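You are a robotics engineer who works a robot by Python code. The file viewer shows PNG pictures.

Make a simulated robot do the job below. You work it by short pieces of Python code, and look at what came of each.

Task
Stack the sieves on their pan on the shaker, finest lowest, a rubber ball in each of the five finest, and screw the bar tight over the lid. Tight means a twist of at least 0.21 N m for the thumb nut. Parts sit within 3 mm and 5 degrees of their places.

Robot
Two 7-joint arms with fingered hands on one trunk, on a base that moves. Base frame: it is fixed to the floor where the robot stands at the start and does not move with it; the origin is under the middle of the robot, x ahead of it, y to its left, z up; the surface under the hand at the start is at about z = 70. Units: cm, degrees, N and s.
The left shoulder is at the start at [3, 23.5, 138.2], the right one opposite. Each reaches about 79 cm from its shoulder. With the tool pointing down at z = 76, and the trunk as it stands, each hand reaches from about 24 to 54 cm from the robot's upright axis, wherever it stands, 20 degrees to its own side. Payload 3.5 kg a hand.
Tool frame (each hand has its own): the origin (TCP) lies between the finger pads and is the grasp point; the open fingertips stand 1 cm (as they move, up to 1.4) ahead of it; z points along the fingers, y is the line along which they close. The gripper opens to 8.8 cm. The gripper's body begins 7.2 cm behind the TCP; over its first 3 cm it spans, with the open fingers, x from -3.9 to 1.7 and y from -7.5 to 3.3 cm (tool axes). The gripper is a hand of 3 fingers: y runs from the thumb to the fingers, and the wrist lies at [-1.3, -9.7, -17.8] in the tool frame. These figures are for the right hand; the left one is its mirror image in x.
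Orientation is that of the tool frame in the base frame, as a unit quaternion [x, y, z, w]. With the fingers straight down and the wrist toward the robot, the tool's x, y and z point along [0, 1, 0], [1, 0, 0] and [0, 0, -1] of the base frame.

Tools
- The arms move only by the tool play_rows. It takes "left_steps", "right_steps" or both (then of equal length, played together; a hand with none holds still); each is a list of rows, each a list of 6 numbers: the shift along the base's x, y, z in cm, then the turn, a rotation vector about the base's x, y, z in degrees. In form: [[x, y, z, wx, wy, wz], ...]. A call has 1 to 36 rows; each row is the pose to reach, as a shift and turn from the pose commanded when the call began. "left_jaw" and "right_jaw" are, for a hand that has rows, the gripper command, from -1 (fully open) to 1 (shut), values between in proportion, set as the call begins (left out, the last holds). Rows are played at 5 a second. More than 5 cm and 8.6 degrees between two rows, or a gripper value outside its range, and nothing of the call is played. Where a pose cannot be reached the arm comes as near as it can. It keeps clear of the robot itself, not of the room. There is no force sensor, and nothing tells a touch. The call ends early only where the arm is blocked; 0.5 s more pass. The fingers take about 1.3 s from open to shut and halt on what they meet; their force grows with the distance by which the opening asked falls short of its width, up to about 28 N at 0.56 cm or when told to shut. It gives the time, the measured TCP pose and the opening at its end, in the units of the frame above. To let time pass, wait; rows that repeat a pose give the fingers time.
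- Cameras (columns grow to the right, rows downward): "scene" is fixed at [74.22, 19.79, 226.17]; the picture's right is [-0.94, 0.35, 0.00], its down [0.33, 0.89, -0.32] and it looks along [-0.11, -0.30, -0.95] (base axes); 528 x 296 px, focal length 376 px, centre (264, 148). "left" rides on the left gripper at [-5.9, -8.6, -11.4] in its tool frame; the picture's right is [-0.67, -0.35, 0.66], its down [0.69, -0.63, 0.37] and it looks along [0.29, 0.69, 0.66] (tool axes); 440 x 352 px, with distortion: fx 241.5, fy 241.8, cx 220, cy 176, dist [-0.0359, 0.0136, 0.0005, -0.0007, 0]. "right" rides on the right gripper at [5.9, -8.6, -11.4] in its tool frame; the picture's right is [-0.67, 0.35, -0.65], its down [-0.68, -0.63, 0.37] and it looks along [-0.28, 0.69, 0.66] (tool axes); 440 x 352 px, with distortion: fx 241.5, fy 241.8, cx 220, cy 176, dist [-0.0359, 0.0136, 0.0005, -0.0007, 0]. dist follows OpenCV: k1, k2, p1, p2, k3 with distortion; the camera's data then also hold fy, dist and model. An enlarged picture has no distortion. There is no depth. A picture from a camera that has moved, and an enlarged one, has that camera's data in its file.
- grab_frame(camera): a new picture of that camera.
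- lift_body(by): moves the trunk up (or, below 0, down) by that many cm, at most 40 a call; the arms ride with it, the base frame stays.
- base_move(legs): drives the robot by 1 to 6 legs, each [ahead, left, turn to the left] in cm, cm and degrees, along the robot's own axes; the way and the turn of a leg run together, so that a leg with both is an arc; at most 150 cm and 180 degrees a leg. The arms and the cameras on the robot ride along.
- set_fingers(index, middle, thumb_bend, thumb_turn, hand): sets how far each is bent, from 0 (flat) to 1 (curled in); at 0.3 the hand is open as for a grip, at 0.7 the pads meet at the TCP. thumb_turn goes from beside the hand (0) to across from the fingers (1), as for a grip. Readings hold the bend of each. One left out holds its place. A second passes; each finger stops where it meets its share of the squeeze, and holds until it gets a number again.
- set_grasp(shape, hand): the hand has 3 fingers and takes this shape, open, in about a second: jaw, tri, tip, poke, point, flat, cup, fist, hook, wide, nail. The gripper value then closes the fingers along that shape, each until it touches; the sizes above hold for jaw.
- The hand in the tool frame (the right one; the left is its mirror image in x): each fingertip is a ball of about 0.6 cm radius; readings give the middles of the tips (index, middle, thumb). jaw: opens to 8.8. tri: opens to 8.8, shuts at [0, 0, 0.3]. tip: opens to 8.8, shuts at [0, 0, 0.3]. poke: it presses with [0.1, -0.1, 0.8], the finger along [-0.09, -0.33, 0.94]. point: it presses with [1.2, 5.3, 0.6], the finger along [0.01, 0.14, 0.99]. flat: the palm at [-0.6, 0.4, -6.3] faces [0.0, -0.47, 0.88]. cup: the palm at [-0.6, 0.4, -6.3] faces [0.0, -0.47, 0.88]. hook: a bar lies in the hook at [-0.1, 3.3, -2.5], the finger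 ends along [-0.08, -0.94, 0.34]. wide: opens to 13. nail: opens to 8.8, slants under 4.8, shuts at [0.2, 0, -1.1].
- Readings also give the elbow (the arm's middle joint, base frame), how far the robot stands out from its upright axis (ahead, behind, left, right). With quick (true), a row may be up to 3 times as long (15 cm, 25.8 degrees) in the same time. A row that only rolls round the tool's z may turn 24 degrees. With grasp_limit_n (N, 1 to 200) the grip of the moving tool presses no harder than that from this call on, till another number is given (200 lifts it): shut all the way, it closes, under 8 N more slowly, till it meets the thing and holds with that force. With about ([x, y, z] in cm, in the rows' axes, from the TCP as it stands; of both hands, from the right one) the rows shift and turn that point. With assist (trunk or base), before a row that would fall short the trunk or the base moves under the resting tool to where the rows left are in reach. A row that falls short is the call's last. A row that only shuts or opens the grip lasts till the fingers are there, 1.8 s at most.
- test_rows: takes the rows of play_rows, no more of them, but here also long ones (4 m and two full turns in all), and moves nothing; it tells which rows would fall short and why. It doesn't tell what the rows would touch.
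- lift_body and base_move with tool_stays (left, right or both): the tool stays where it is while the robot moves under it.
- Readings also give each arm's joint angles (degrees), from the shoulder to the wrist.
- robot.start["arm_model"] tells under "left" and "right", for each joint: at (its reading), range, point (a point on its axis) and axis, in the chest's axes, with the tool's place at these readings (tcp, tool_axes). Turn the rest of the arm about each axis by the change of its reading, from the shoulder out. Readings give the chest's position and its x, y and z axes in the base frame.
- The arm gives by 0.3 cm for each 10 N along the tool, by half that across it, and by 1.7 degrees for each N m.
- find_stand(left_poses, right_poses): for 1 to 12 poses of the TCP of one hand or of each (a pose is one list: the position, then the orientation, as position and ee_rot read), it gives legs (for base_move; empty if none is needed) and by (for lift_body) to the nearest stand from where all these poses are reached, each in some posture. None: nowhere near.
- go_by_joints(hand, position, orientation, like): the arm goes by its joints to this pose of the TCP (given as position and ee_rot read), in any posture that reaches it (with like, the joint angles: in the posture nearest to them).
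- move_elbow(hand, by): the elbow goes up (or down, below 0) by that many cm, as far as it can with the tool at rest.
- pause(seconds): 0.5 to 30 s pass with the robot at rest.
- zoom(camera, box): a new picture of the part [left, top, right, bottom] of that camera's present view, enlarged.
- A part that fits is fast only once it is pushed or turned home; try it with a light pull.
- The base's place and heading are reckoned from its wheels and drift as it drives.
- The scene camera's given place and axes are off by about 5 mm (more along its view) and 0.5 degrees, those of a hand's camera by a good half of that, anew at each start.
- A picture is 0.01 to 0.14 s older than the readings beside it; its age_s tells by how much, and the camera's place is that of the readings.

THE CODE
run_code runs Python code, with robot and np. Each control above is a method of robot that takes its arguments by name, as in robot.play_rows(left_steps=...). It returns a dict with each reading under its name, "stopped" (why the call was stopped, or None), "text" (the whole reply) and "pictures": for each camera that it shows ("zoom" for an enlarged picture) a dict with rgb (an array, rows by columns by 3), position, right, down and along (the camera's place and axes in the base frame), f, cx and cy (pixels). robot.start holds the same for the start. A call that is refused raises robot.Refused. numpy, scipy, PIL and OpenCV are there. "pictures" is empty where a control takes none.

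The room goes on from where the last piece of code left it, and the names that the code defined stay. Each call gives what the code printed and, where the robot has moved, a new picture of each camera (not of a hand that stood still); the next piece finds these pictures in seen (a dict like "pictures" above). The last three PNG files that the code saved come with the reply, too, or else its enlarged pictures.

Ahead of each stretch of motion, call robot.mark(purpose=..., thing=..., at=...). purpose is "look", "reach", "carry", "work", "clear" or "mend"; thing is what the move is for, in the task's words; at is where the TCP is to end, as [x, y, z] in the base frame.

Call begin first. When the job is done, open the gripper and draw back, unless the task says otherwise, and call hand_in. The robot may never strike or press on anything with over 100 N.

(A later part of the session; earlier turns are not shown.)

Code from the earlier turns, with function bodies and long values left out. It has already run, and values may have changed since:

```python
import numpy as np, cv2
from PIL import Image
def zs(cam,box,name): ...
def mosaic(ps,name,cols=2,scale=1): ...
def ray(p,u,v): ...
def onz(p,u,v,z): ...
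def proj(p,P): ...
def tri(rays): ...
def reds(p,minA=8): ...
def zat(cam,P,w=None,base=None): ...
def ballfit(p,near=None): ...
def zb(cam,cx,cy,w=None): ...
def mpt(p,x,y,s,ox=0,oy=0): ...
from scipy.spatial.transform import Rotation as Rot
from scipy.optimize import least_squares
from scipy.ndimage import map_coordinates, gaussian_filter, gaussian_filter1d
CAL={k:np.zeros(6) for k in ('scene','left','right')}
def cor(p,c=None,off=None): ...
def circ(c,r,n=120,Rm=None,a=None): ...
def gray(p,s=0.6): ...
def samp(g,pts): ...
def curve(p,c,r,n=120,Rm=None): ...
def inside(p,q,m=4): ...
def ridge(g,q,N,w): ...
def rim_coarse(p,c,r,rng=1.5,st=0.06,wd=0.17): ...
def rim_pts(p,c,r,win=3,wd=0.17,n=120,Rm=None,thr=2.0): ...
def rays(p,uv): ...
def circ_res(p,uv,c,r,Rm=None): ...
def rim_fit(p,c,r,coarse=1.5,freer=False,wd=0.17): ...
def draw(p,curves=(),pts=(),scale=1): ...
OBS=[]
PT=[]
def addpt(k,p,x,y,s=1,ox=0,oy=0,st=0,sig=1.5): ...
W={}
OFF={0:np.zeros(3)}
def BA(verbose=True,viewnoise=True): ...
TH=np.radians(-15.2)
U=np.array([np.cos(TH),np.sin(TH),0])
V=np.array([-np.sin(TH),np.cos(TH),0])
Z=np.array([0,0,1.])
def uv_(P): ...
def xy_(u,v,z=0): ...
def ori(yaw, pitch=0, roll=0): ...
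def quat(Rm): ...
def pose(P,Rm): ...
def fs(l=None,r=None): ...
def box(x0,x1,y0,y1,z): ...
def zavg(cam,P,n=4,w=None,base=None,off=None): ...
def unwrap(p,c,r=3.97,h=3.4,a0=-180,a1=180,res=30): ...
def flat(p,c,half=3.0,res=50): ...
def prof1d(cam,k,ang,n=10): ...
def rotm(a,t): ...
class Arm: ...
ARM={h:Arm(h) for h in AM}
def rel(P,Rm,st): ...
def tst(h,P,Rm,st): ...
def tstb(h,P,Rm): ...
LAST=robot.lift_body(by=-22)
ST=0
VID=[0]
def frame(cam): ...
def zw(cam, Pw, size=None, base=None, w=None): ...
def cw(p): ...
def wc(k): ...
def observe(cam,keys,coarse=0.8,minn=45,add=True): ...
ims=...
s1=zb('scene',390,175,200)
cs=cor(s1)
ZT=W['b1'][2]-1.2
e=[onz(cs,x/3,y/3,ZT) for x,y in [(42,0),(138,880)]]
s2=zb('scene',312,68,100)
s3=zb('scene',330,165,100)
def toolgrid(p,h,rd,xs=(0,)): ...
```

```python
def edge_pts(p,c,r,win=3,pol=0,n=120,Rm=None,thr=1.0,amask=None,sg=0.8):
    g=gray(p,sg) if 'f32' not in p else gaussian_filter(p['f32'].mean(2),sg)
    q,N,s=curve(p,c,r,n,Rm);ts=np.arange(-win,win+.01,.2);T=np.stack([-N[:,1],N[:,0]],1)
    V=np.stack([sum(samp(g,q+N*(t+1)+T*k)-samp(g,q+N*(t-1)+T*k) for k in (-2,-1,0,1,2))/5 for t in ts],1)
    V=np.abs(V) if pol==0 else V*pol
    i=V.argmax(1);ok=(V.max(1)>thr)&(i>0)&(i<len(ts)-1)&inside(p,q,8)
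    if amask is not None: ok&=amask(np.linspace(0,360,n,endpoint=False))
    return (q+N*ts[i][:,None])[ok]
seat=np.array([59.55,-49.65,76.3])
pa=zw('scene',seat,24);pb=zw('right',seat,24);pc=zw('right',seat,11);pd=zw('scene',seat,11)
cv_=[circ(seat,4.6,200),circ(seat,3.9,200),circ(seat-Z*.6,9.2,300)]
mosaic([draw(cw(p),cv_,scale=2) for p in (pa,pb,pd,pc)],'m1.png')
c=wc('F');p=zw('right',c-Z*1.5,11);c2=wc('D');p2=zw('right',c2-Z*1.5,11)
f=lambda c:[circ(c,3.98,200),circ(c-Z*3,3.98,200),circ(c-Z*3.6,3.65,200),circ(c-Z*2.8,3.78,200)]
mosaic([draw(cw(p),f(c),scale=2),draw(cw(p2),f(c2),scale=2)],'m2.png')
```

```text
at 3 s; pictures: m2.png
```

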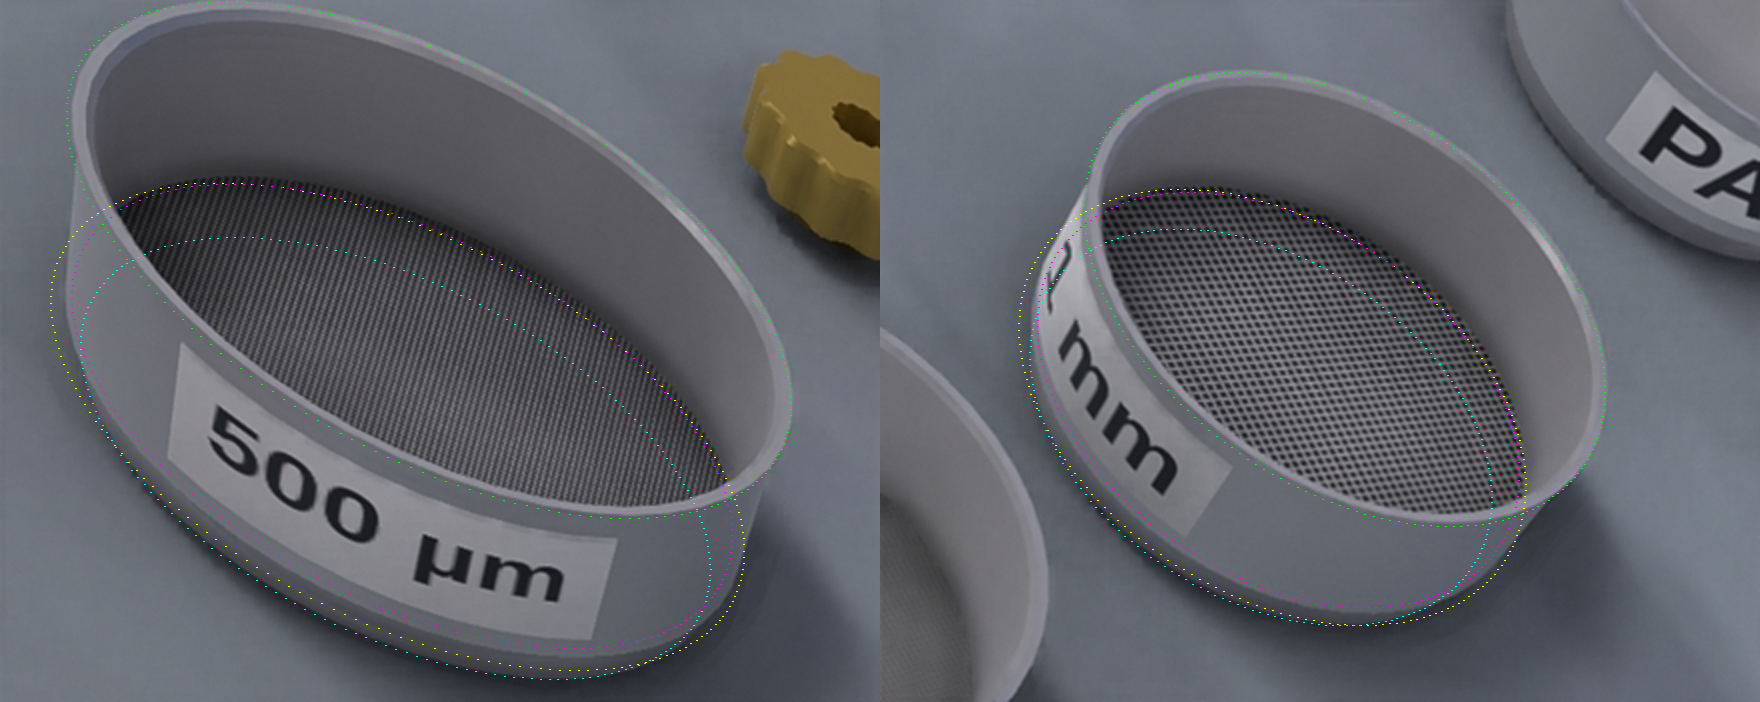

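View /workdir/runs/start0/m1.png

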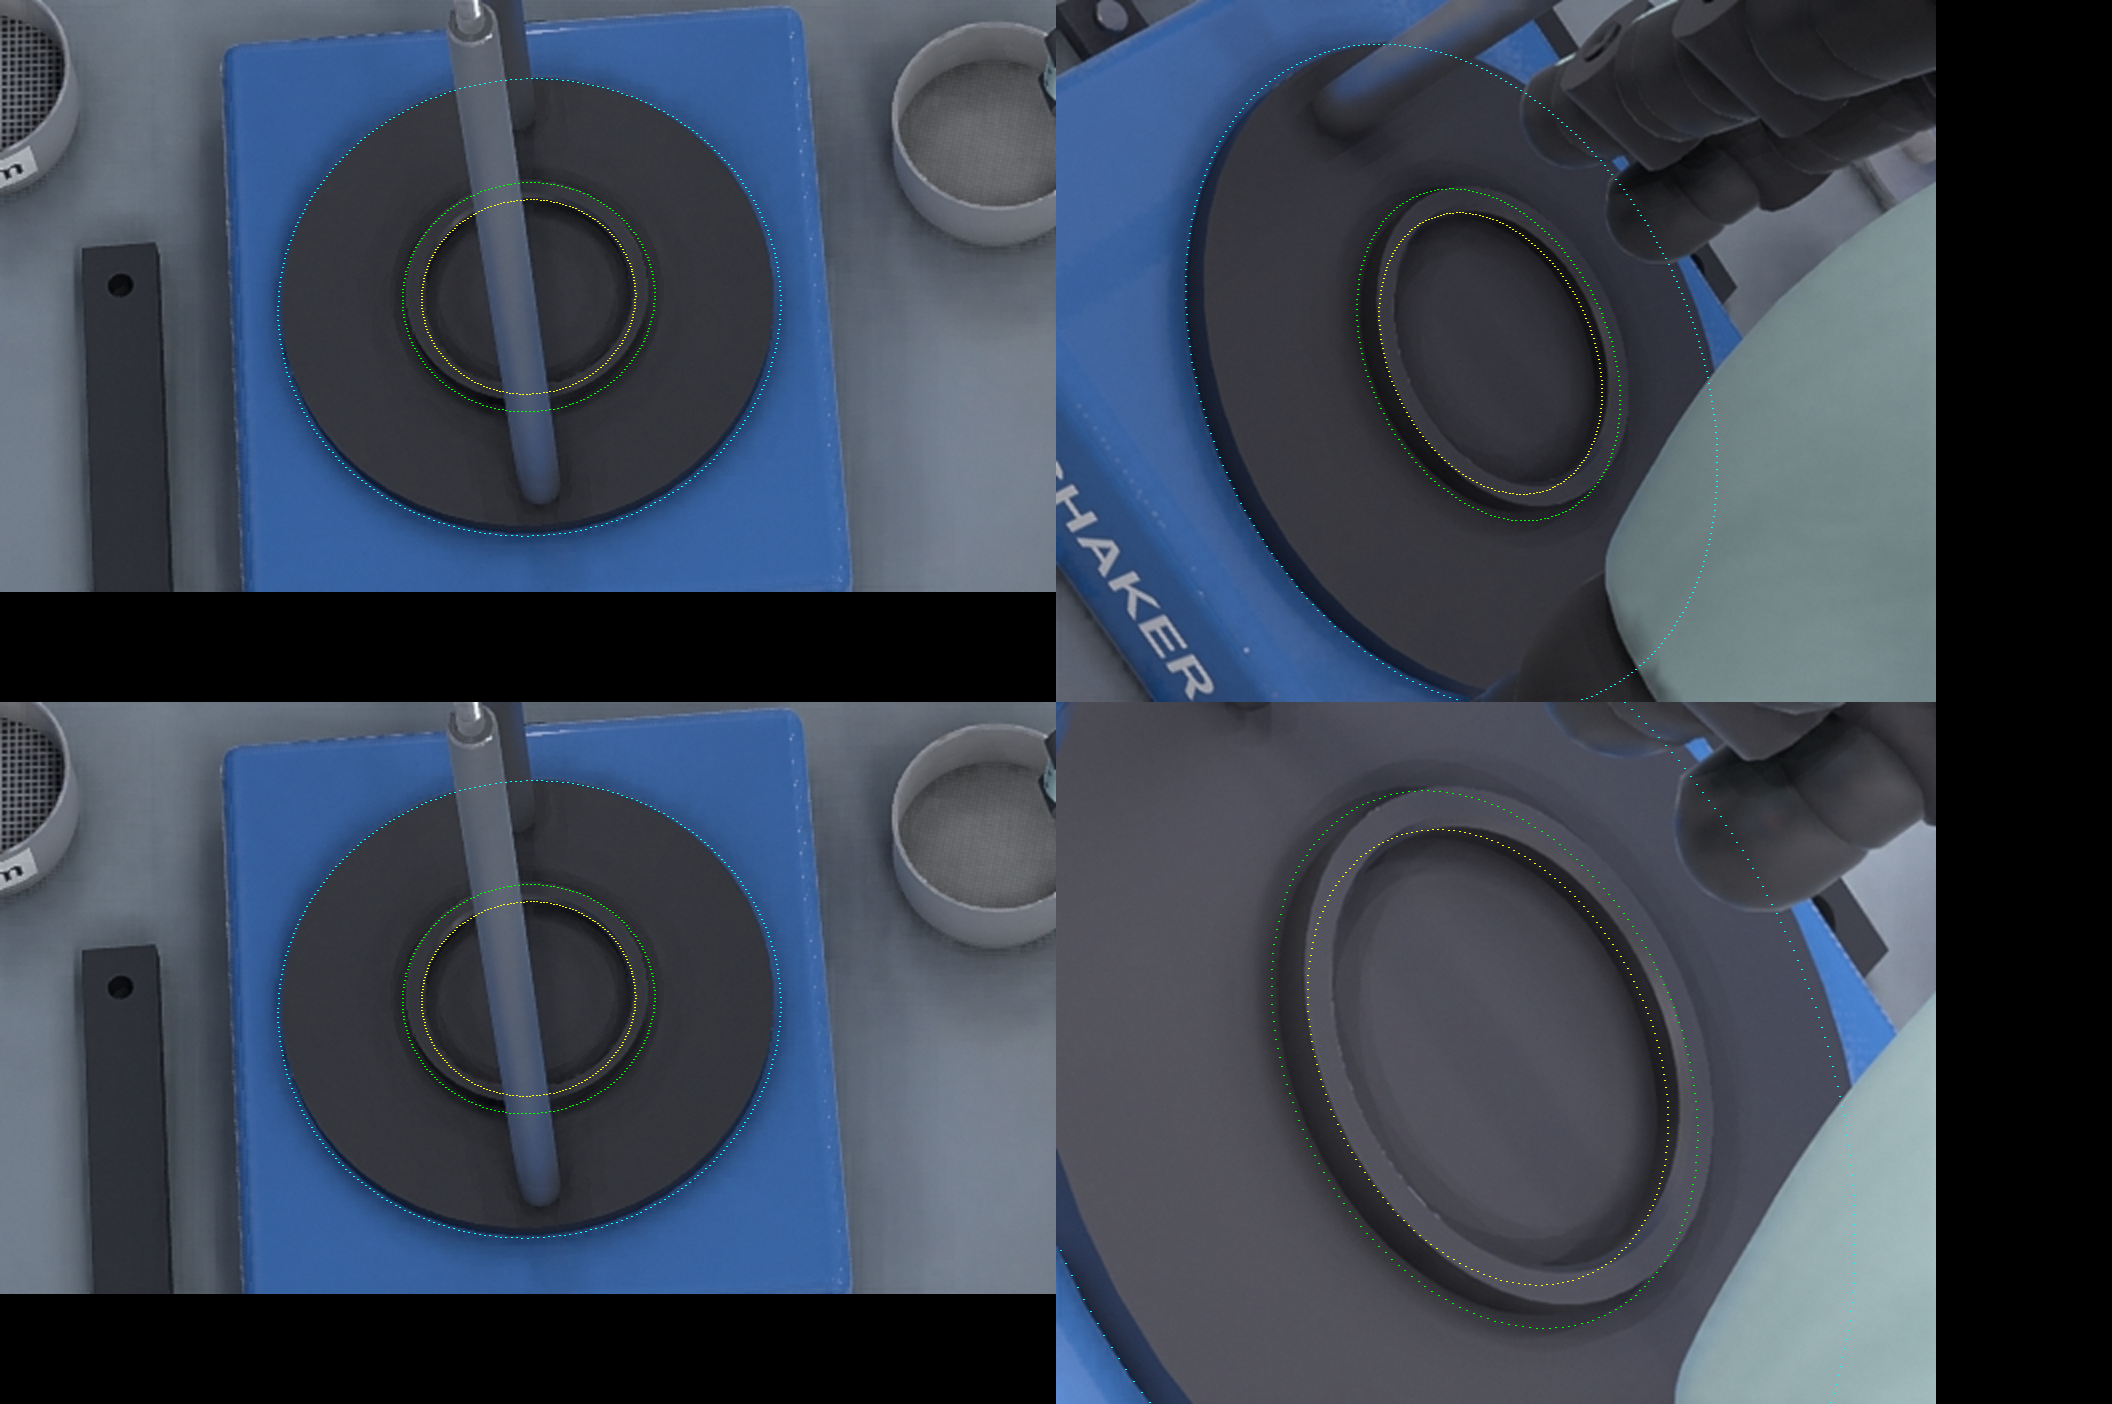

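```python
pc=zavg('right',seat,6,w=80);pd=zavg('scene',seat,6);pb=zavg('right',seat,4,w=150)
x=np.array([59.6,-49.65,76.62,3.78,4.42])
for win in (6,3,2):
    E_=[]
    for p in (pc,pd):
        q=cw(p);E_.append((q,edge_pts(q,x[:3],x[3],win,+1,thr=1.2),3));E_.append((q,edge_pts(q,x[:3],x[4],win,-1,thr=1.0),4))
    s=least_squares(lambda x:np.concatenate([circ_res(q,uv,x[:3],x[i]) for q,uv,i in E_]),x,loss='cauchy',f_scale=.5);x=s.x
print(x,np.median(np.abs(s.fun)),[len(e[1]) for e in E_])
W['seat']=x[:3].copy();W['sri']=x[3:4].copy();W['sro']=x[4:5].copy()
for j,(q,uv,i) in enumerate(E_):
    p=(pc,pd)[j//2]
    if p['cam']!='scene': p['vid']=VID[0]
    k=np.abs(circ_res(q,uv,x[:3],x[i]))<1.0
    OBS.append(dict(p=p,k='seat',uv=uv[k],st=0,rk='sri' if i==3 else 'sro'))
c=x[:3]
cv_=[circ(c,x[3],200),circ(c,x[4],200),circ(c-Z*.6,x[4],200),circ(c-Z*.6,x[3],200),circ(c-Z*.6,9,300)]
ptop=zw('right',W['shL']+Z*1.5,6)
cr=[circ(W['shL'],.7,60),circ(W['shL']+Z*3.1,.4,40),circ(W['shL'],.4,40)]
ptR=zw('scene',W['shL']-V*15+Z*1.5)
mosaic([draw(cw(pc),cv_,scale=2),draw(cw(pb),cv_,scale=2),draw(cw(ptop),cr,scale=2),draw(cw(ptR),[a-V*15 for a in cr]+cr,scale=2)[:,100:980]],'m1.png')
print(uv_(c),uv_(W['shL']))
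```

```text
[ 59.57 -49.62  76.89   3.88   4.4 ] 0.23085274025581953 [69, 120, 66, 110]
[ 70.5  -32.27] [ 70.52 -24.76]
at 3 s; pictures: m1.png
```

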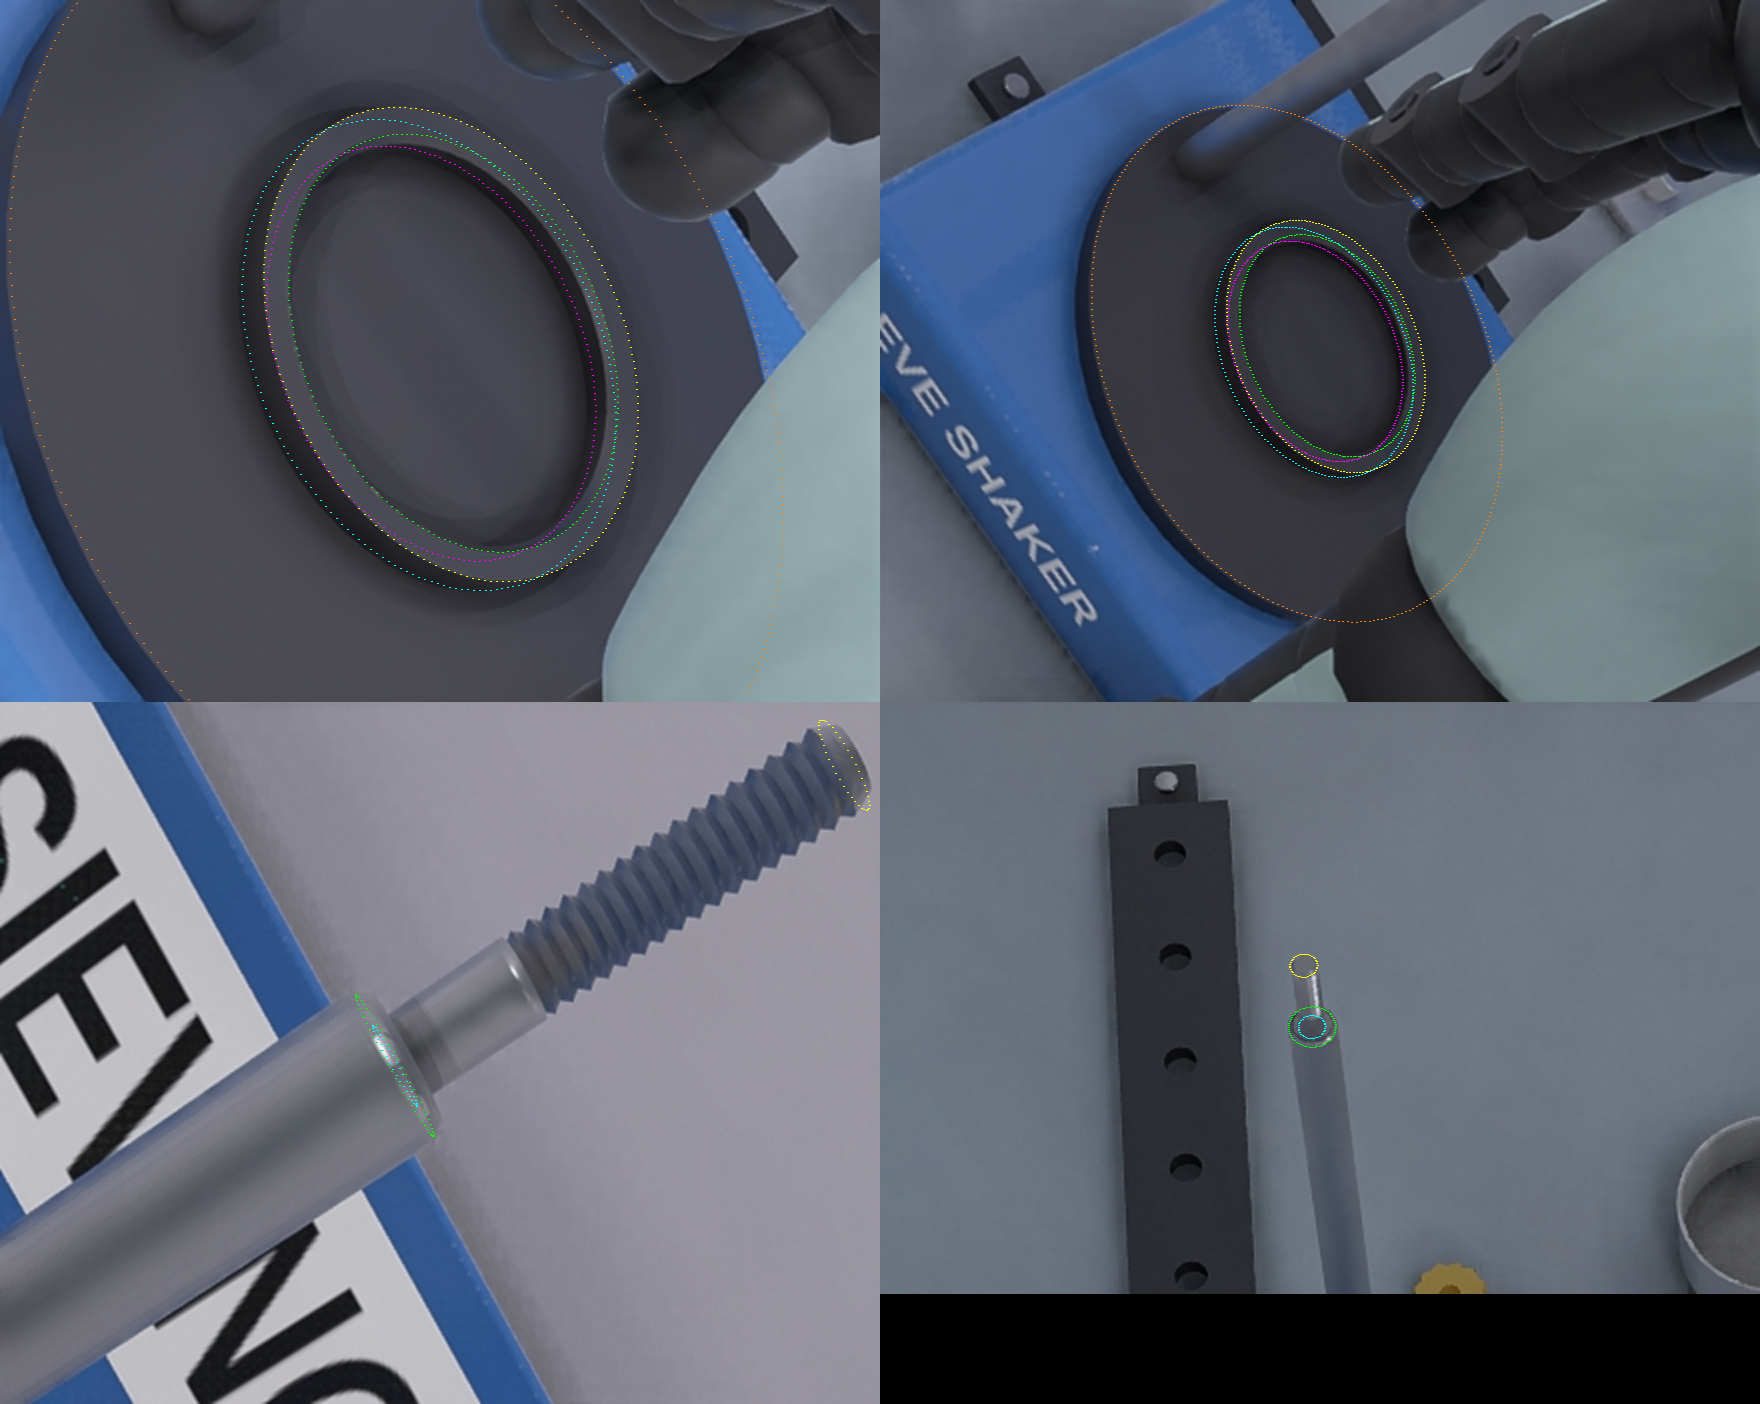

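```python
from scipy.spatial.transform import Slerp
PIV=np.array([60,-50,0.])
def Rzm(a): return Rot.from_rotvec([0,0,a]).as_matrix()
def w2o(P,Rm=None):
    o=OFF[ST];Rz=Rzm(o[2]);p=Rz.T@(np.array(P,float)-PIV-[o[0],o[1],0])+PIV
    return p if Rm is None else (p,Rz.T@Rm)
def o2w(P,Rm=None):
    o=OFF[ST];Rz=Rzm(o[2]);p=Rz@(np.array(P,float)-PIV)+PIV+[o[0],o[1],0]
    return p if Rm is None else (p,Rz@Rm)
def cur(h): return o2w(LAST[h+'_position'],Rot.from_quat(LAST[h+'_ee_rot']).as_matrix())
def T(yaw,pitch=0,roll=0): return ori(yaw+np.degrees(TH),pitch,roll)   # yaw from the bench normal
def yawof(Rm): return np.degrees(np.arctan2(Rm[1,1],Rm[0,1])-TH)
def path(start,wps,v=4.0,wmax=7.5,vend=0.8,acc=1.1,rnd=3.0,v0=None):
    # smooth rows through waypoints (corners rounded by rnd cm); returns list of (P,R)
    Ps=[start[0]]+[np.array(w[0],float) for w in wps];Rs=[start[1]]+[w[1] for w in wps]
    rr=Rot.from_matrix(np.array(Rs));L=[0]
    for i in range(1,len(Ps)):
        L.append(L[-1]+max(np.linalg.norm(Ps[i]-Ps[i-1]),np.degrees((rr[i]*rr[i-1].inv()).magnitude())*v/wmax,1e-3))
    n=max(int(L[-1]/0.05),20);s=np.linspace(0,L[-1],n);ds=s[1]
    P=np.stack([np.interp(s,L,[p[k] for p in Ps]) for k in range(3)],1)
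    Q=Slerp(L,rr)(np.clip(s,0,L[-1])).as_quat()
    for i in range(1,n):
        if Q[i]@Q[i-1]<0: Q[i]*=-1
    X=np.hstack([P,Q])
    if len(wps)>1 and rnd>0:
        C=np.vstack([np.zeros(7),np.cumsum(X,0)]);i=np.arange(n);hw=np.minimum(np.minimum(i,n-1-i),int(rnd/ds))
        X=(C[i+hw+1]-C[i-hw])/(2*hw+1)[:,None]
    v0=acc if v0 is None else v0
    vel=np.minimum(v,np.minimum(np.sqrt(v0**2+2*acc*s),np.sqrt(vend**2+2*acc*0.7*(L[-1]-s))))
    t=np.r_[0,np.cumsum(ds/((vel[1:]+vel[:-1])/2))]
    return dict(t=t,X=X)
def sample(pt,N,d0=0,d1=0):
    m=N-d0-d1;tt=np.clip((np.arange(1,N+1)-d0)/m,0,1)*pt['t'][-1]
    X=np.stack([np.interp(tt,pt['t'],pt['X'][:,k]) for k in range(7)],1)
    return [(x[:3],Rot.from_quat(x[3:]).as_matrix()) for x in X]
STACK=[76.9]
def seg_d(a,b,c,d):
    t=np.linspace(0,1,12)[:,None];P=a+(b-a)*t;e=d-c;s=np.clip((P-c)@e/max(e@e,1e-9),0,1)
    return np.linalg.norm(P-(c+s[:,None]*e),axis=1).min()
def caps(h,P,Rm,pts=None,op=8.8):
    s=1 if h=='right' else -1;f=lambda x,y,z:P+Rm@[s*x,y,z];w=op/2+.6
    C={'thumb':(f(0,-w,0),f(-.3,-w*.5-2.3,-5),.9),'thb':(f(-.3,-w*.5-2.3,-5),f(-.8,-4,-8),1.7),'ind':(f(.5,w,0),f(1,w*.5+2.4,-4),.9),'mid':(f(-.9,w,0),f(-1.5,w*.5+2.4,-4),.9),
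       'fing':(f(-.3,w*.5+2.4,-4),f(-.8,2,-8),2.1),'palm':(f(-1,1,-8.5),f(-1.1,-5,-11.5),2.9),'flange':(f(-1.3,-5.5,-12.3),f(-1.3,-6.4,-13.4),3.9),'wrist':(f(-1.3,-9,-17),f(-1.3,-9.7,-17.8),4.9),'cam':(f(6.2,-9.3,-12),f(6.2,-9.3,-12.1),2.4),'stalk':(f(6.2,-9.3,-12),f(1,-6,-12.5),1.0)}
    if pts is not None: C['fore']=(pts[5],pts[3],4.8);C['upper']=(pts[3],pts[1],5.5)
    return C
def chest():
    return o2w(LAST['chest position'],np.array(LAST['chest axes']).T)
def rods(): return [(np.r_[(W['seat']+V*7.5*s)[:2],76],np.r_[(W['seat']+V*7.5*s)[:2],113.2],.75) for s in (1,-1)]
def check(h,poses,q=None,ch=None,op=8.8,verbose=True):
    cp,cR=ch or chest();a=ARM[h];q=np.array(LAST[h+'_joint angles'] if q is None else q,float);worst={};bad=0;allc=[]
    for P,Rm in poses:
        q,e,pts=a.ik(cR.T@(P-cp),cR.T@Rm,q);bad=max(bad,e);pts=pts@cR.T+cp
        C=caps(h,P,Rm,pts,op);allc.append(C)
        for n,(x,y,r) in C.items():
            for j,(c,d,r2) in enumerate(rods()):
                g=seg_d(x,y,c,d)-r-r2
                if g<worst.get('rod',(9e9,))[0]: worst['rod']=(round(float(g),1),n,'LR'[j])
            if n not in('thumb','ind','mid','fing','thb'):
                g=min(x[2],y[2])-r-74
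                if g<worst.get('low',(9e9,))[0]: worst['low']=(round(float(g),1),n)
                Pq=x+(y-x)*np.linspace(0,1,10)[:,None];g=np.hypot(np.maximum(np.linalg.norm(Pq[:,:2]-W['seat'][:2],axis=1)-4,0),np.maximum(Pq[:,2]-STACK[0],0)).min()-r
                if g<worst.get('stack',(9e9,))[0]: worst['stack']=(round(float(g),1),n)
    if verbose: print(h,'ik err',round(bad,2),worst,'q',np.round(q),'elbow',np.round(np.r_[uv_(pts[3]),pts[3][2]]))
    return q,allc
CMD={}
def torows(h,poses,ref):
    p0,R0_=w2o(*ref);rows=[]
    for P,Rm in poses:
        p,r=w2o(P,Rm);rows.append([float(a) for a in np.r_[p-p0,np.degrees(Rot.from_matrix(r@R0_.T).as_rotvec())]])
    return rows
def plan(left=None,right=None,hold=0,usecmd=False,delay={},**kw):
    pts={};ref={}
    for h,w in (('left',left),('right',right)):
        if w is None: continue
        ref[h]=CMD[h] if usecmd else cur(h)
        k=dict(kw)
        if isinstance(w,dict): k.update({a:b for a,b in w.items() if a!='w'});w=w['w']
        pts[h]=path(ref[h],w,**k)
    N=max(int(np.ceil(p['t'][-1]))+sum(delay.get(h,(0,0))) for h,p in pts.items())
    out={}
    for h,p in pts.items():
        ps=sample(p,N,*delay.get(h,(0,0)));out[h]=ps+[ps[-1]]*hold
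    return out,ref
def test(pl,op=8.8):
    out,ref=pl;cs={}
    for h in out: cs[h]=check(h,out[h],op=op)[1]
    for h in ('left','right'):
        if h not in cs: cs[h]=check(h,[cur(h)],verbose=False)[1]*len(list(out.values())[0])
    g=min((seg_d(a[0],a[1],b[0],b[1])-a[2]-b[2],n,m) for A,B in zip(cs['left'][::2],cs['right'][::2]) for n,a in A.items() for m,b in B.items() if n in('fing','wrist','cam','fore','thumb') and m in('fing','wrist','cam','fore','thumb'))
    print('rows',len(list(out.values())[0]),'arms apart',round(g[0],1),g[1:])
    t=robot.test_rows(**{h+'_steps':torows(h,out[h],ref[h])[:36] for h in out})['text']
    t=[l for l in t.split('\n') if 'fingertips' not in l];print(t)
    return 'every row is in reach' in ' '.join(t)
def status(hs=('left','right')):
    for h in hs:
        P,Rm=cur(h);e=o2w(LAST[h+'_elbow'])
        print(h,'uvz',np.r_[uv_(P),P[2]],'yaw %.1f'%yawof(Rm),'w',LAST[h+'_width'],'err',P-CMD[h][0] if h in CMD else '', 'rot err',np.degrees(Rot.from_matrix(Rm@CMD[h][1].T).as_rotvec()) if h in CMD else '','elbow',np.round(np.r_[uv_(e),e[2]]),'q',np.round(LAST[h+'_joint angles']))
    if LAST['stopped']: print('STOPPED',LAST['stopped'],LAST['text'])
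def run(pl,jaw={},quiet=False,**kw):
    global LAST
    out,ref=pl;N=len(list(out.values())[0]);i=0;ref=dict(ref)
    while i<N:
        j=min(N,i+36);a={h+'_steps':torows(h,out[h][i:j],ref[h]) for h in out}
        if i==0: a.update({h+'_jaw':float(v) for h,v in jaw.items()})
        LAST=robot.play_rows(**a,**kw)
        for h in out: ref[h]=out[h][j-1];CMD[h]=ref[h]
        i=j
        if LAST['stopped'] or 'short' in LAST['text']: print('!!',LAST['stopped'],LAST['text']);raise RuntimeError('stopped')
    if not quiet: status(list(out))
def grip(h,val,n=1,**kw):
    global LAST
    LAST=robot.play_rows(**{h+'_steps':[[0]*6]*n,h+'_jaw':float(val)},**kw)
    print(h,'width',LAST[h+'_width'],LAST[h+'_fingertips'],LAST['stopped'])
def mark(purpose,thing,P): robot.mark(purpose=purpose,thing=thing,at=[round(float(a),1) for a in w2o(P)])
# the stand
U0,V0=22.5,-21.
def tostart(P,Rm):   # pose at the stand -> the same pose of the arm, here
    p,r=rel(P,Rm,(U0,V0,np.degrees(TH),0));return p+[.07,-.11,0],r
preL=(wc('pan')+Z*10-U*2+V*1,T(-15));preR=(xy_(56.5,-70.5,86),T(42))
pl=plan(left=[tostart(*preL)],right=[tostart(*preR)]);test(pl)
cp,cR=chest();Rz=Rzm(TH);chS=(Rz@cp+xy_(U0,V0),Rz@cR)
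qL=check('left',pl[0]['left'],verbose=False)[0];qR=check('right',pl[0]['right'],verbose=False)[0]
sp=W['seat']
for nm,h,P,Rm in [('pan','left',wc('pan')-Z*1.5,T(-15)),('seat','left',sp+Z*1.5,T(-15)),('top','left',sp+Z*31,T(-15)),('H','left',wc('H')-Z*1.5,T(-35)),('b2','left',W['b2'],T(-30)),('J','left',wc('J')-Z*1.5,T(-10)),('E','left',wc('E')-Z*1.5,T(-70)),('b4','left',W['b4'],T(-45)),('A','right',wc('A')-Z*1.5,T(20)),('B','right',wc('B')-Z*1.5,T(40)),('b1','right',W['b1'],T(50,-15)),('seat','right',sp+Z*5,T(0))]:
    print(nm,end=' ');check(h,sample(path(preL if h=='left' else preR,[(P,Rm)]),10)[-1:],q=qL if h=='left' else qR,ch=chS);print('   ',tstb(h,*tostart(P,Rm)) if 0 else robot.test_rows(**{h+'_steps':torows(h,[tostart(P,Rm)],cur(h))})['text'].split('\n')[0])
```

```text
left ik err 0.02 {'rod': (38.1, 'cam', 'L'), 'low': (15.6, 'palm'), 'stack': (53.0, 'palm')} q [ 76.  63. -83. 106.  60. -56.  79.] elbow [ 17.  50. 112.]
right ik err 0.02 {'rod': (16.2, 'fing', 'L'), 'low': (17.6, 'palm'), 'stack': (23.8, 'palm')} q [-31. 128. -22. 101.  23.  40.  39.] elbow [ 26. -44. 128.]
rows 11 arms apart 22.2 ('cam', 'cam')
['every row is in reach']
pan left ik err 0.0 {'rod': (14.7, 'cam', 'L'), 'low': (4.1, 'palm'), 'stack': (20.2, 'cam')} q [ 66.  50. -85.  86.  46. -44.  77.] elbow [ 53.  19. 105.]
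    every row is in reach
seat left ik err 0.0 {'rod': (2.3, 'flange', 'L'), 'low': (10.0, 'palm'), 'stack': (7.1, 'palm')} q [ 79.  12. -85.  83.  56. -83. 108.] elbow [ 58.  -1. 104.]
    every row is in reach
top left ik err 0.0 {'rod': (3.8, 'palm', 'L'), 'low': (36.4, 'upper'), 'stack': (36.6, 'palm')} q [115.  26. -75.  92. 101. -97. 108.] elbow [ 59.   0. 125.]
    every row is in reach
H left ik err 2.21 {'rod': (39.1, 'upper', 'L'), 'low': (4.1, 'palm'), 'stack': (49.5, 'upper')} q [ 56.  58. -73.  34. 157. -51. -64.] elbow [ 53.  18. 102.]
    left hand would fall short: row 1 (row 1: the arm is stretched; short by 1.9 cm and 1.0 degrees; the last pose is in reach with the trunk moved by -10.0 cm; with assist the robot looks for a place from which the rows are in reach)
b2 left ik err 0.01 {'rod': (8.1, 'cam', 'L'), 'low': (3.2, 'palm'), 'stack': (13.7, 'cam')} q [ 75.  31. -92.  60.  68. -30.  44.] elbow [ 58.   9. 104.]
    every row is in reach
J left ik err 0.01 {'rod': (44.3, 'upper', 'L'), 'low': (4.1, 'palm'), 'stack': (54.0, 'palm')} q [  9.  99. -62. 111. -39. -15. 133.] elbow [ 31.  33. 116.]
    every row is in reach
E left ik err 0.0 {'rod': (14.7, 'fing', 'L'), 'low': (4.1, 'palm'), 'stack': (20.4, 'palm')} q [ 63.  63. -99. 121.  36. -29.  40.] elbow [ 49.  25. 107.]
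    every row is in reach
b4 left ik err 0.0 {'rod': (26.5, 'fing', 'L'), 'low': (3.2, 'palm'), 'stack': (33.2, 'palm')} q [ 38.  82. -87. 129.   4. -30.  72.] elbow [ 38.  31. 109.]
    every row is in reach
A right ik err 0.0 {'rod': (15.2, 'fing', 'R'), 'low': (4.1, 'palm'), 'stack': (21.3, 'palm')} q [  4.  86. -47. 124.  14. -30.  75.] elbow [ 30. -75. 109.]
    every row is in reach
B right ik err 0.0 {'rod': (11.6, 'fing', 'R'), 'low': (4.1, 'palm'), 'stack': (11.8, 'palm')} q [ 29.  70. -72. 133.  20. -50.  68.] elbow [ 38. -72. 102.]
    every row is in reach
b1 right ik err 24.18 {'rod': (14.7, 'palm', 'L'), 'low': (2.6, 'palm'), 'stack': (16.3, 'palm')} q [-63. 144.  46. 141.  28. -22.  93.] elbow [ 47. -64. 125.]
    right hand would fall short: row 1 (row 1: joint 1, 2 at its end (1 is at the shoulder); short by 26.5 cm and 28.0 degrees; another posture of the arm reaches the last pose; with assist the robot looks for a place from which the rows are in reach)
seat right ik err 12.26 {'rod': (2.8, 'palm', 'R'), 'low': (13.5, 'palm'), 'stack': (10.6, 'palm')} q [-63. 144.  50. 126.  43. -39. 122.] elbow [ 47. -64. 126.]
    every row is in reach
at 3 s; pictures: scene
```

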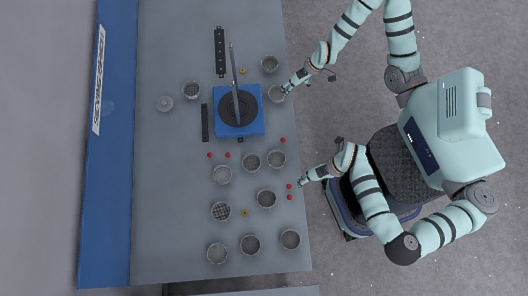

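```python
U0,V0=22.4,-17.
chS=(Rz@cp+xy_(U0,V0),Rz@cR)
def postures(h,P,Rm,ch=None,n=60,seed=0,show=True):
    cp,cR=ch or chest();a=ARM[h];rng=np.random.default_rng(seed);S_=[]
    for i in range(n):
        q=np.array([30,60,-60,90,0,0,0])+rng.uniform(-1,1,7)*[60,50,50,30,150,100,150]
        q,e,pts=a.ik(cR.T@(P-cp),cR.T@Rm,q,it=50)
        if e<0.05:
            el=pts[3]@cR.T+cp;S_.append((np.minimum(q-a.lim[:,0],a.lim[:,1]-q).min(),q,np.r_[uv_(el),el[2]]))
    S_.sort(key=lambda s:s[2][2])
    if show:
        for s in S_[::max(1,len(S_)//14)]: print(round(s[0]),np.round(s[1]),np.round(s[2]))
    return S_
preR=(xy_(56.5,-70.,86),T(42))
_=postures('right',*preR,ch=chS)
print();_=postures('right',W['seat']+Z*8,T(0),ch=chS)
```

```text
6 [  14.   32.   55.   96.  128. -158.    3.] [ 34. -59.  90.]
41 [-13.  61.  31.  95. 123. -92. -29.] [ 23. -68. 101.]
44 [-22.  72.  25.  94. -94.  76.  99.] [ 23. -70. 107.]
30 [-36.  90.  18.  93. -62.  55.  93.] [ 25. -71. 115.]
5 [-44.  98.  19.  93. 159. -48. -68.] [ 26. -71. 119.]
18 [-48. 100.  20.  92. -41.  47.  83.] [ 27. -71. 120.]
13 [-53. 102.  23.  92. -36.  46.  80.] [ 28. -70. 120.]
33 [ 57. 114. -95.  97. -21.  43.  68.] [ 30. -70. 123.]
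33 [ 34. 114. -74.  97. -17.  43.  66.] [ 31. -70. 124.]
32 [  3. 115. -45.  96. -10.  43.  62.] [ 32. -69. 124.]
32 [ -1. 115. -41.  96.  -9.  43.  61.] [ 32. -69. 124.]
31 [-11. 116. -32.  95.  -5.  43.  59.] [ 32. -69. 125.]
3 [ -15.  117.  -30.   95. -161.  -43. -101.] [ 33. -69. 125.]
29 [-18. 118. -27.  94.  -2.  43.  56.] [ 33. -69. 125.]
28 [-22. 119. -24.  94.   1.  43.  54.] [ 33. -68. 125.]
13 [ -28.  121.  -21.   94. -151.  -44. -107.] [ 34. -68. 126.]
24 [-32. 123. -19.  94.  11.  45.  46.] [ 35. -67. 126.]
19 [-38. 128. -18.  93.  20.  48.  38.] [ 37. -66. 127.]

13 [  23.  -10.   -1.  119.   26. -118.   41.] [ 38. -35.  85.]
4 [  24.  -19.    6.  119.   18. -113.   29.] [ 37. -30.  87.]
3 [ 28.  17. -18. 119. 145. 121. 169.] [ 41. -48.  87.]
24 [  34.   32.  -29.  120.   55. -116.   85.] [ 44. -54.  91.]
3 [  36.   35.  -32.  120.  161.  114. -167.] [ 45. -55.  92.]
3 [  36.   35.  -32.  120.  161.  114. -167.] [ 45. -55.  92.]
24 [  38.   38.  -35.  120.   57. -112.   91.] [ 46. -56.  93.]
24 [  45.   47.  -45.  120.   60. -106.   98.] [ 48. -59.  98.]
23 [  51.   52.  -54.  121.   61. -101.  103.] [ 49. -60. 101.]
23 [ 64.  58. -69. 121.  61. -92. 110.] [ 51. -60. 107.]
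23 [ 69.  59. -75. 121.  61. -88. 113.] [ 52. -60. 109.]
23 [ 87.  60. -97. 121.  58. -77. 122.] [ 54. -59. 115.]
23 [  90.   60. -101.  121.   58.  -76.  123.] [ 55. -58. 116.]
3 [ 105.   55. -119.  121. -161.   65.  -83.] [ 56. -55. 122.]
3 [ 105.   55. -119.  121. -161.   65.  -83.] [ 56. -54. 122.]
3 [ 106.   55. -120.  121. -161.   65.  -83.] [ 56. -54. 122.]
at 3 s; pictures: none, as the robot has not moved
```

```python
def chain(h,poses,emul=False):
    ps=[tostart(*p) if emul else p for p in poses]
    t=robot.test_rows(**{h+'_steps':torows(h,ps,cur(h))})['text']
    return [l for l in t.split('\n') if 'fingertips' not in l]
for pr in [(xy_(56.5,-70.,86),T(42)),(xy_(54,-66.,84),T(30))]:
    print(chain('right',[pr,(wc('B')+Z*8,T(50)),(W['b1']+Z*8,T(70,0,12)),(W['b1'],T(70,0,12)),(W['b1']+Z*14,T(50)),(W['seat']+Z*9,T(0)),(wc('B')+Z*8,T(40)),(wc('B')-Z*1.5,T(40)),(W['seat']+Z*12,T(0))],True))
print(chain('left',[preL,(wc('pan')-Z*1.5,T(-15)),(W['seat']-U*12+Z*6,T(-15)),(W['seat']+Z*2,T(-15)),(W['seat']-U*12+Z*9,T(-15)),(wc('H')+Z*6,T(-30)),(wc('H')-Z*1.5,T(-30)),(xy_(66,-8,88),T(20)),(W['seat']+Z*6,T(-10)),(wc('E')+Z*8,T(-70)),(wc('E')-Z*1.5,T(-70))],True))
print(T(70,0,12)[:,2]@U)
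def jpath(h,q1,q0=None,ch=None):
    cp,cR=ch or chest();a=ARM[h];q0=np.array(LAST[h+'_joint angles'] if q0 is None else q0)
    for t in np.linspace(0,1,7):
        p,Rr,pts,_=a.fk(q0+(np.array(q1)-q0)*t);print('  ',np.round(cR@p+cp),np.round((cR@Rr)[:,2],2),np.round(cR@pts[3]+cp))
for pr in [(xy_(56.5,-70.,86),T(42)),(xy_(54,-66.,84),T(30))]:
  for q0 in ([-13,61,31,95,123,-92,-29],[0,75,-10,100,60,-50,30]):
    P,Rm=pr;q,e,pts=ARM['right'].ik(chS[1].T@(P-chS[0]),chS[1].T@Rm,q0,it=100);print(np.round(q),round(e,2));jpath('right',q)
```

```text
['right hand would fall short: row 3, 4, 5, 6, 7, 8, 9 (row 3: joint 1, 2 at its end (1 is at the shoulder); short by 18.8 cm and 20.0 degrees; another posture of the arm reaches the last pose; with assist the robot looks for a place from which the rows are in reach)']
['every row is in reach']
['every row is in reach']
-0.19537308163656972
[-13.  61.  31.  95. 123. -92. -29.] 0.0
   [ 38. -39.  98.] [ 0.  0. -1.] [  7. -46. 134.]
   [ 41. -39.  96.] [ 0.   -0.1  -0.99] [  9. -50. 129.]
   [ 43. -40.  95.] [-0.   -0.16 -0.99] [ 10. -52. 124.]
   [ 44. -42.  94.] [-0.02 -0.18 -0.98] [  9. -54. 118.]
   [ 43. -45.  92.] [-0.04 -0.15 -0.99] [  8. -54. 112.]
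   [ 39. -49.  89.] [-0.04 -0.09 -0.99] [  5. -53. 106.]
   [ 34. -53.  86.] [-0.  0. -1.] [  1. -51. 101.]
[-46.  99.  19.  93. 161. -48. -70.] 0.01
   [ 38. -39.  98.] [ 0.  0. -1.] [  7. -46. 134.]
   [ 39. -41.  95.] [-0.09 -0.09 -0.99] [ 10. -48. 132.]
   [ 39. -42.  92.] [-0.16 -0.13 -0.98] [ 11. -50. 129.]
   [ 38. -44.  89.] [-0.21 -0.13 -0.97] [ 11. -51. 126.]
   [ 37. -46.  87.] [-0.21 -0.09 -0.97] [ 10. -52. 123.]
   [ 36. -49.  86.] [-0.14 -0.04 -0.99] [  7. -53. 121.]
   [ 34. -53.  86.] [-0. -0. -1.] [  4. -54. 119.]
[-22.  54.  33. 110. 108. -81. -17.] 0.0
   [ 38. -39.  98.] [ 0.  0. -1.] [  7. -46. 134.]
   [ 40. -37.  95.] [-0.01 -0.05 -1.  ] [  9. -50. 129.]
   [ 41. -36.  93.] [-0.01 -0.06 -1.  ] [ 10. -53. 122.]
   [ 42. -37.  91.] [-0.   -0.06 -1.  ] [  9. -54. 116.]
   [ 41. -40.  90.] [ 0.   -0.05 -1.  ] [  6. -54. 109.]
   [ 37. -44.  87.] [-0.   -0.02 -1.  ] [  1. -52. 104.]
   [ 32. -49.  84.] [ 0.  0. -1.] [ -4. -49.  99.]
[-49.  86.  26. 109. 126. -36. -40.] 0.0
   [ 38. -39.  98.] [ 0.  0. -1.] [  7. -46. 134.]
   [ 38. -38.  94.] [-0.07 -0.03 -1.  ] [ 10. -48. 131.]
   [ 38. -37.  91.] [-0.11 -0.02 -0.99] [ 11. -51. 127.]
   [ 38. -38.  88.] [-0.12 -0.01 -0.99] [ 10. -52. 123.]
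   [ 37. -40.  86.] [-0.1   0.02 -0.99] [  7. -54. 120.]
   [ 35. -44.  85.] [-0.06  0.03 -1.  ] [  3. -54. 117.]
   [ 32. -49.  84.] [-0. -0. -1.] [ -1. -54. 116.]
at 3 s; pictures: scene
```

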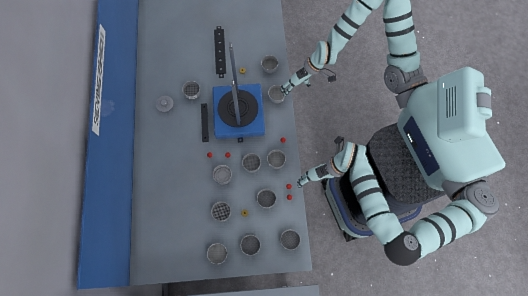

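```python
preR=(xy_(55,-68.,85),T(36))
P,Rm=tostart(*preR)
robot.mark(purpose='reach',thing='sieve',at=[round(float(a),1) for a in preR[0]])
LAST=robot.go_by_joints(hand='right',position=[float(a) for a in P],orientation=[float(a) for a in quat(Rm)],like=[-18,57,32,102,115,-86,-23])
status(['right'])
preL=(wc('pan')+Z*10-U*2+V*1,T(-15))
mark('reach','pan',preL[0])
pl=plan(left=[tostart(*preL)]);assert test(pl);run(pl)
print(LAST['stands out'],LAST['chest position'],LAST['robot x, y, heading'])
ims=observe('left',['H','I','G','F'])+observe('right',['A','B','E','b1'])
mosaic(ims,'m1.png',cols=4)
```

```text
right uvz [ 44.95 -40.71  85.01] yaw 51.2 w 8.78 err  rot err  elbow [ 11. -50. 101.] q [-20.  59.  33. 104. 117. -85. -24.]
left ik err 0.02 {'rod': (38.0, 'cam', 'L'), 'low': (15.6, 'palm'), 'stack': (52.9, 'palm')} q [ 78.  57. -83. 105.  61. -61.  84.] elbow [ 20.  48. 111.]
rows 10 arms apart 41.8 ('cam', 'fing')
['every row is in reach']
left uvz [48.8  28.22 83.95] yaw 0.1 w 8.77 err [-0.19 -0.01 -0.07] rot err [-0.09 -0.07 -0.11] elbow [ 20.  48. 112.] q [ 78.  58. -85. 106.  60. -60.  85.]
[61.1, 23.0, 48.7, 63.1] [1.78, -0.12, 113.89] [0.07, -0.11, 0.0]
left H [ 0.01 -0.16] 97 0.84
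left I [ 0.03 -0.16] 100 0.7
left G [-0.03 -0.16] 61 0.71
left F [-0.03 -0.15] 107 0.54
right B [0.02 0.09] 76 0.5
right E [0.09 0.1 ] 113 0.63
right b1 [0.06 0.06] dia 2.36
at 9 s; pictures: scene, right, left, m1.png
```

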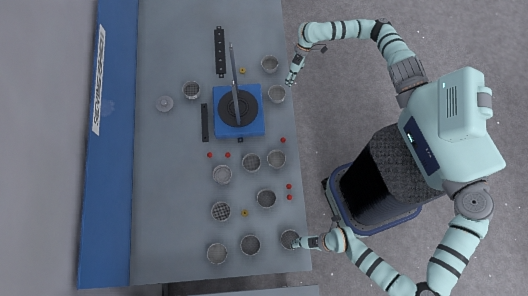

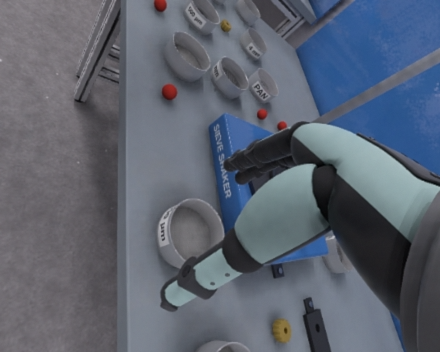

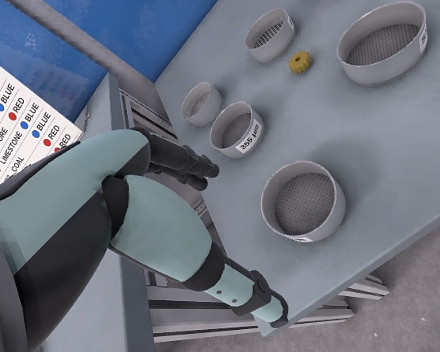

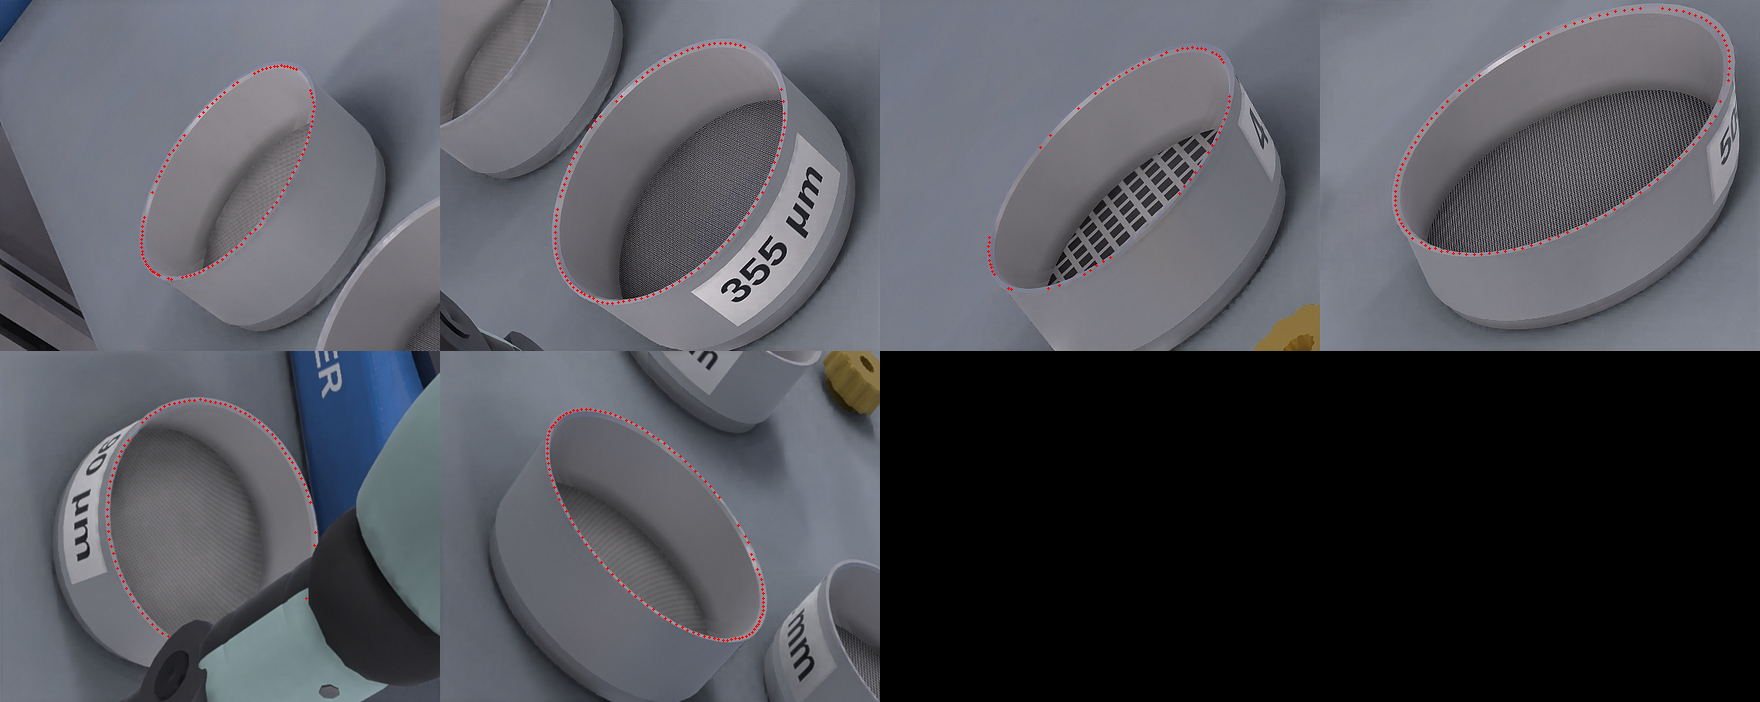

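```python
BA(False);print(CAL,W['zt'])
c=wc('J');p=zw('left',c-Z*1.2,10);q=cw(p)
c2,r,uv,e=rim_fit(q,c,W['rm'][0],0.5);print(c2-c,e)
# close-ups of far rim, side rim, near rim
o=q['position'];az=np.arctan2(o[1]-c[1],o[0]-c[0]);ims=[]
for da,dz in ((180,0),(90,-.5),(0,0),(-90,-.5),(-60,-2.8),(70,-2.8)):
    a=az+np.radians(da);pp=zw('left',c2+[3.9*np.cos(a),3.9*np.sin(a),dz])
    ims.append(draw(cw(pp),[circ(c2,3.95,300),circ(c2,3.8,300),circ(c2-Z*2.9,3.95,300),circ(c2-Z*3.6,3.6,300)],scale=1.5))
mosaic(ims,'m1.png',cols=3)
Image.fromarray(unwrap(q,c2,3.95,a0=60,a1=270,res=60)).save('m2.png')
```

```text
{'scene': array([ 0.  ,  0.  , -0.01,  0.72,  0.06, -0.03]), 'left': array([ 0.  ,  0.01, -0.  , -0.07, -0.12,  0.2 ]), 'right': array([ 0.  ,  0.  , -0.  , -0.01,  0.34, -0.26])} [74.09]
[-0.02 -0.04  0.  ] 0.5183721103889108
at 9 s; pictures: m1.png, m2.png
```

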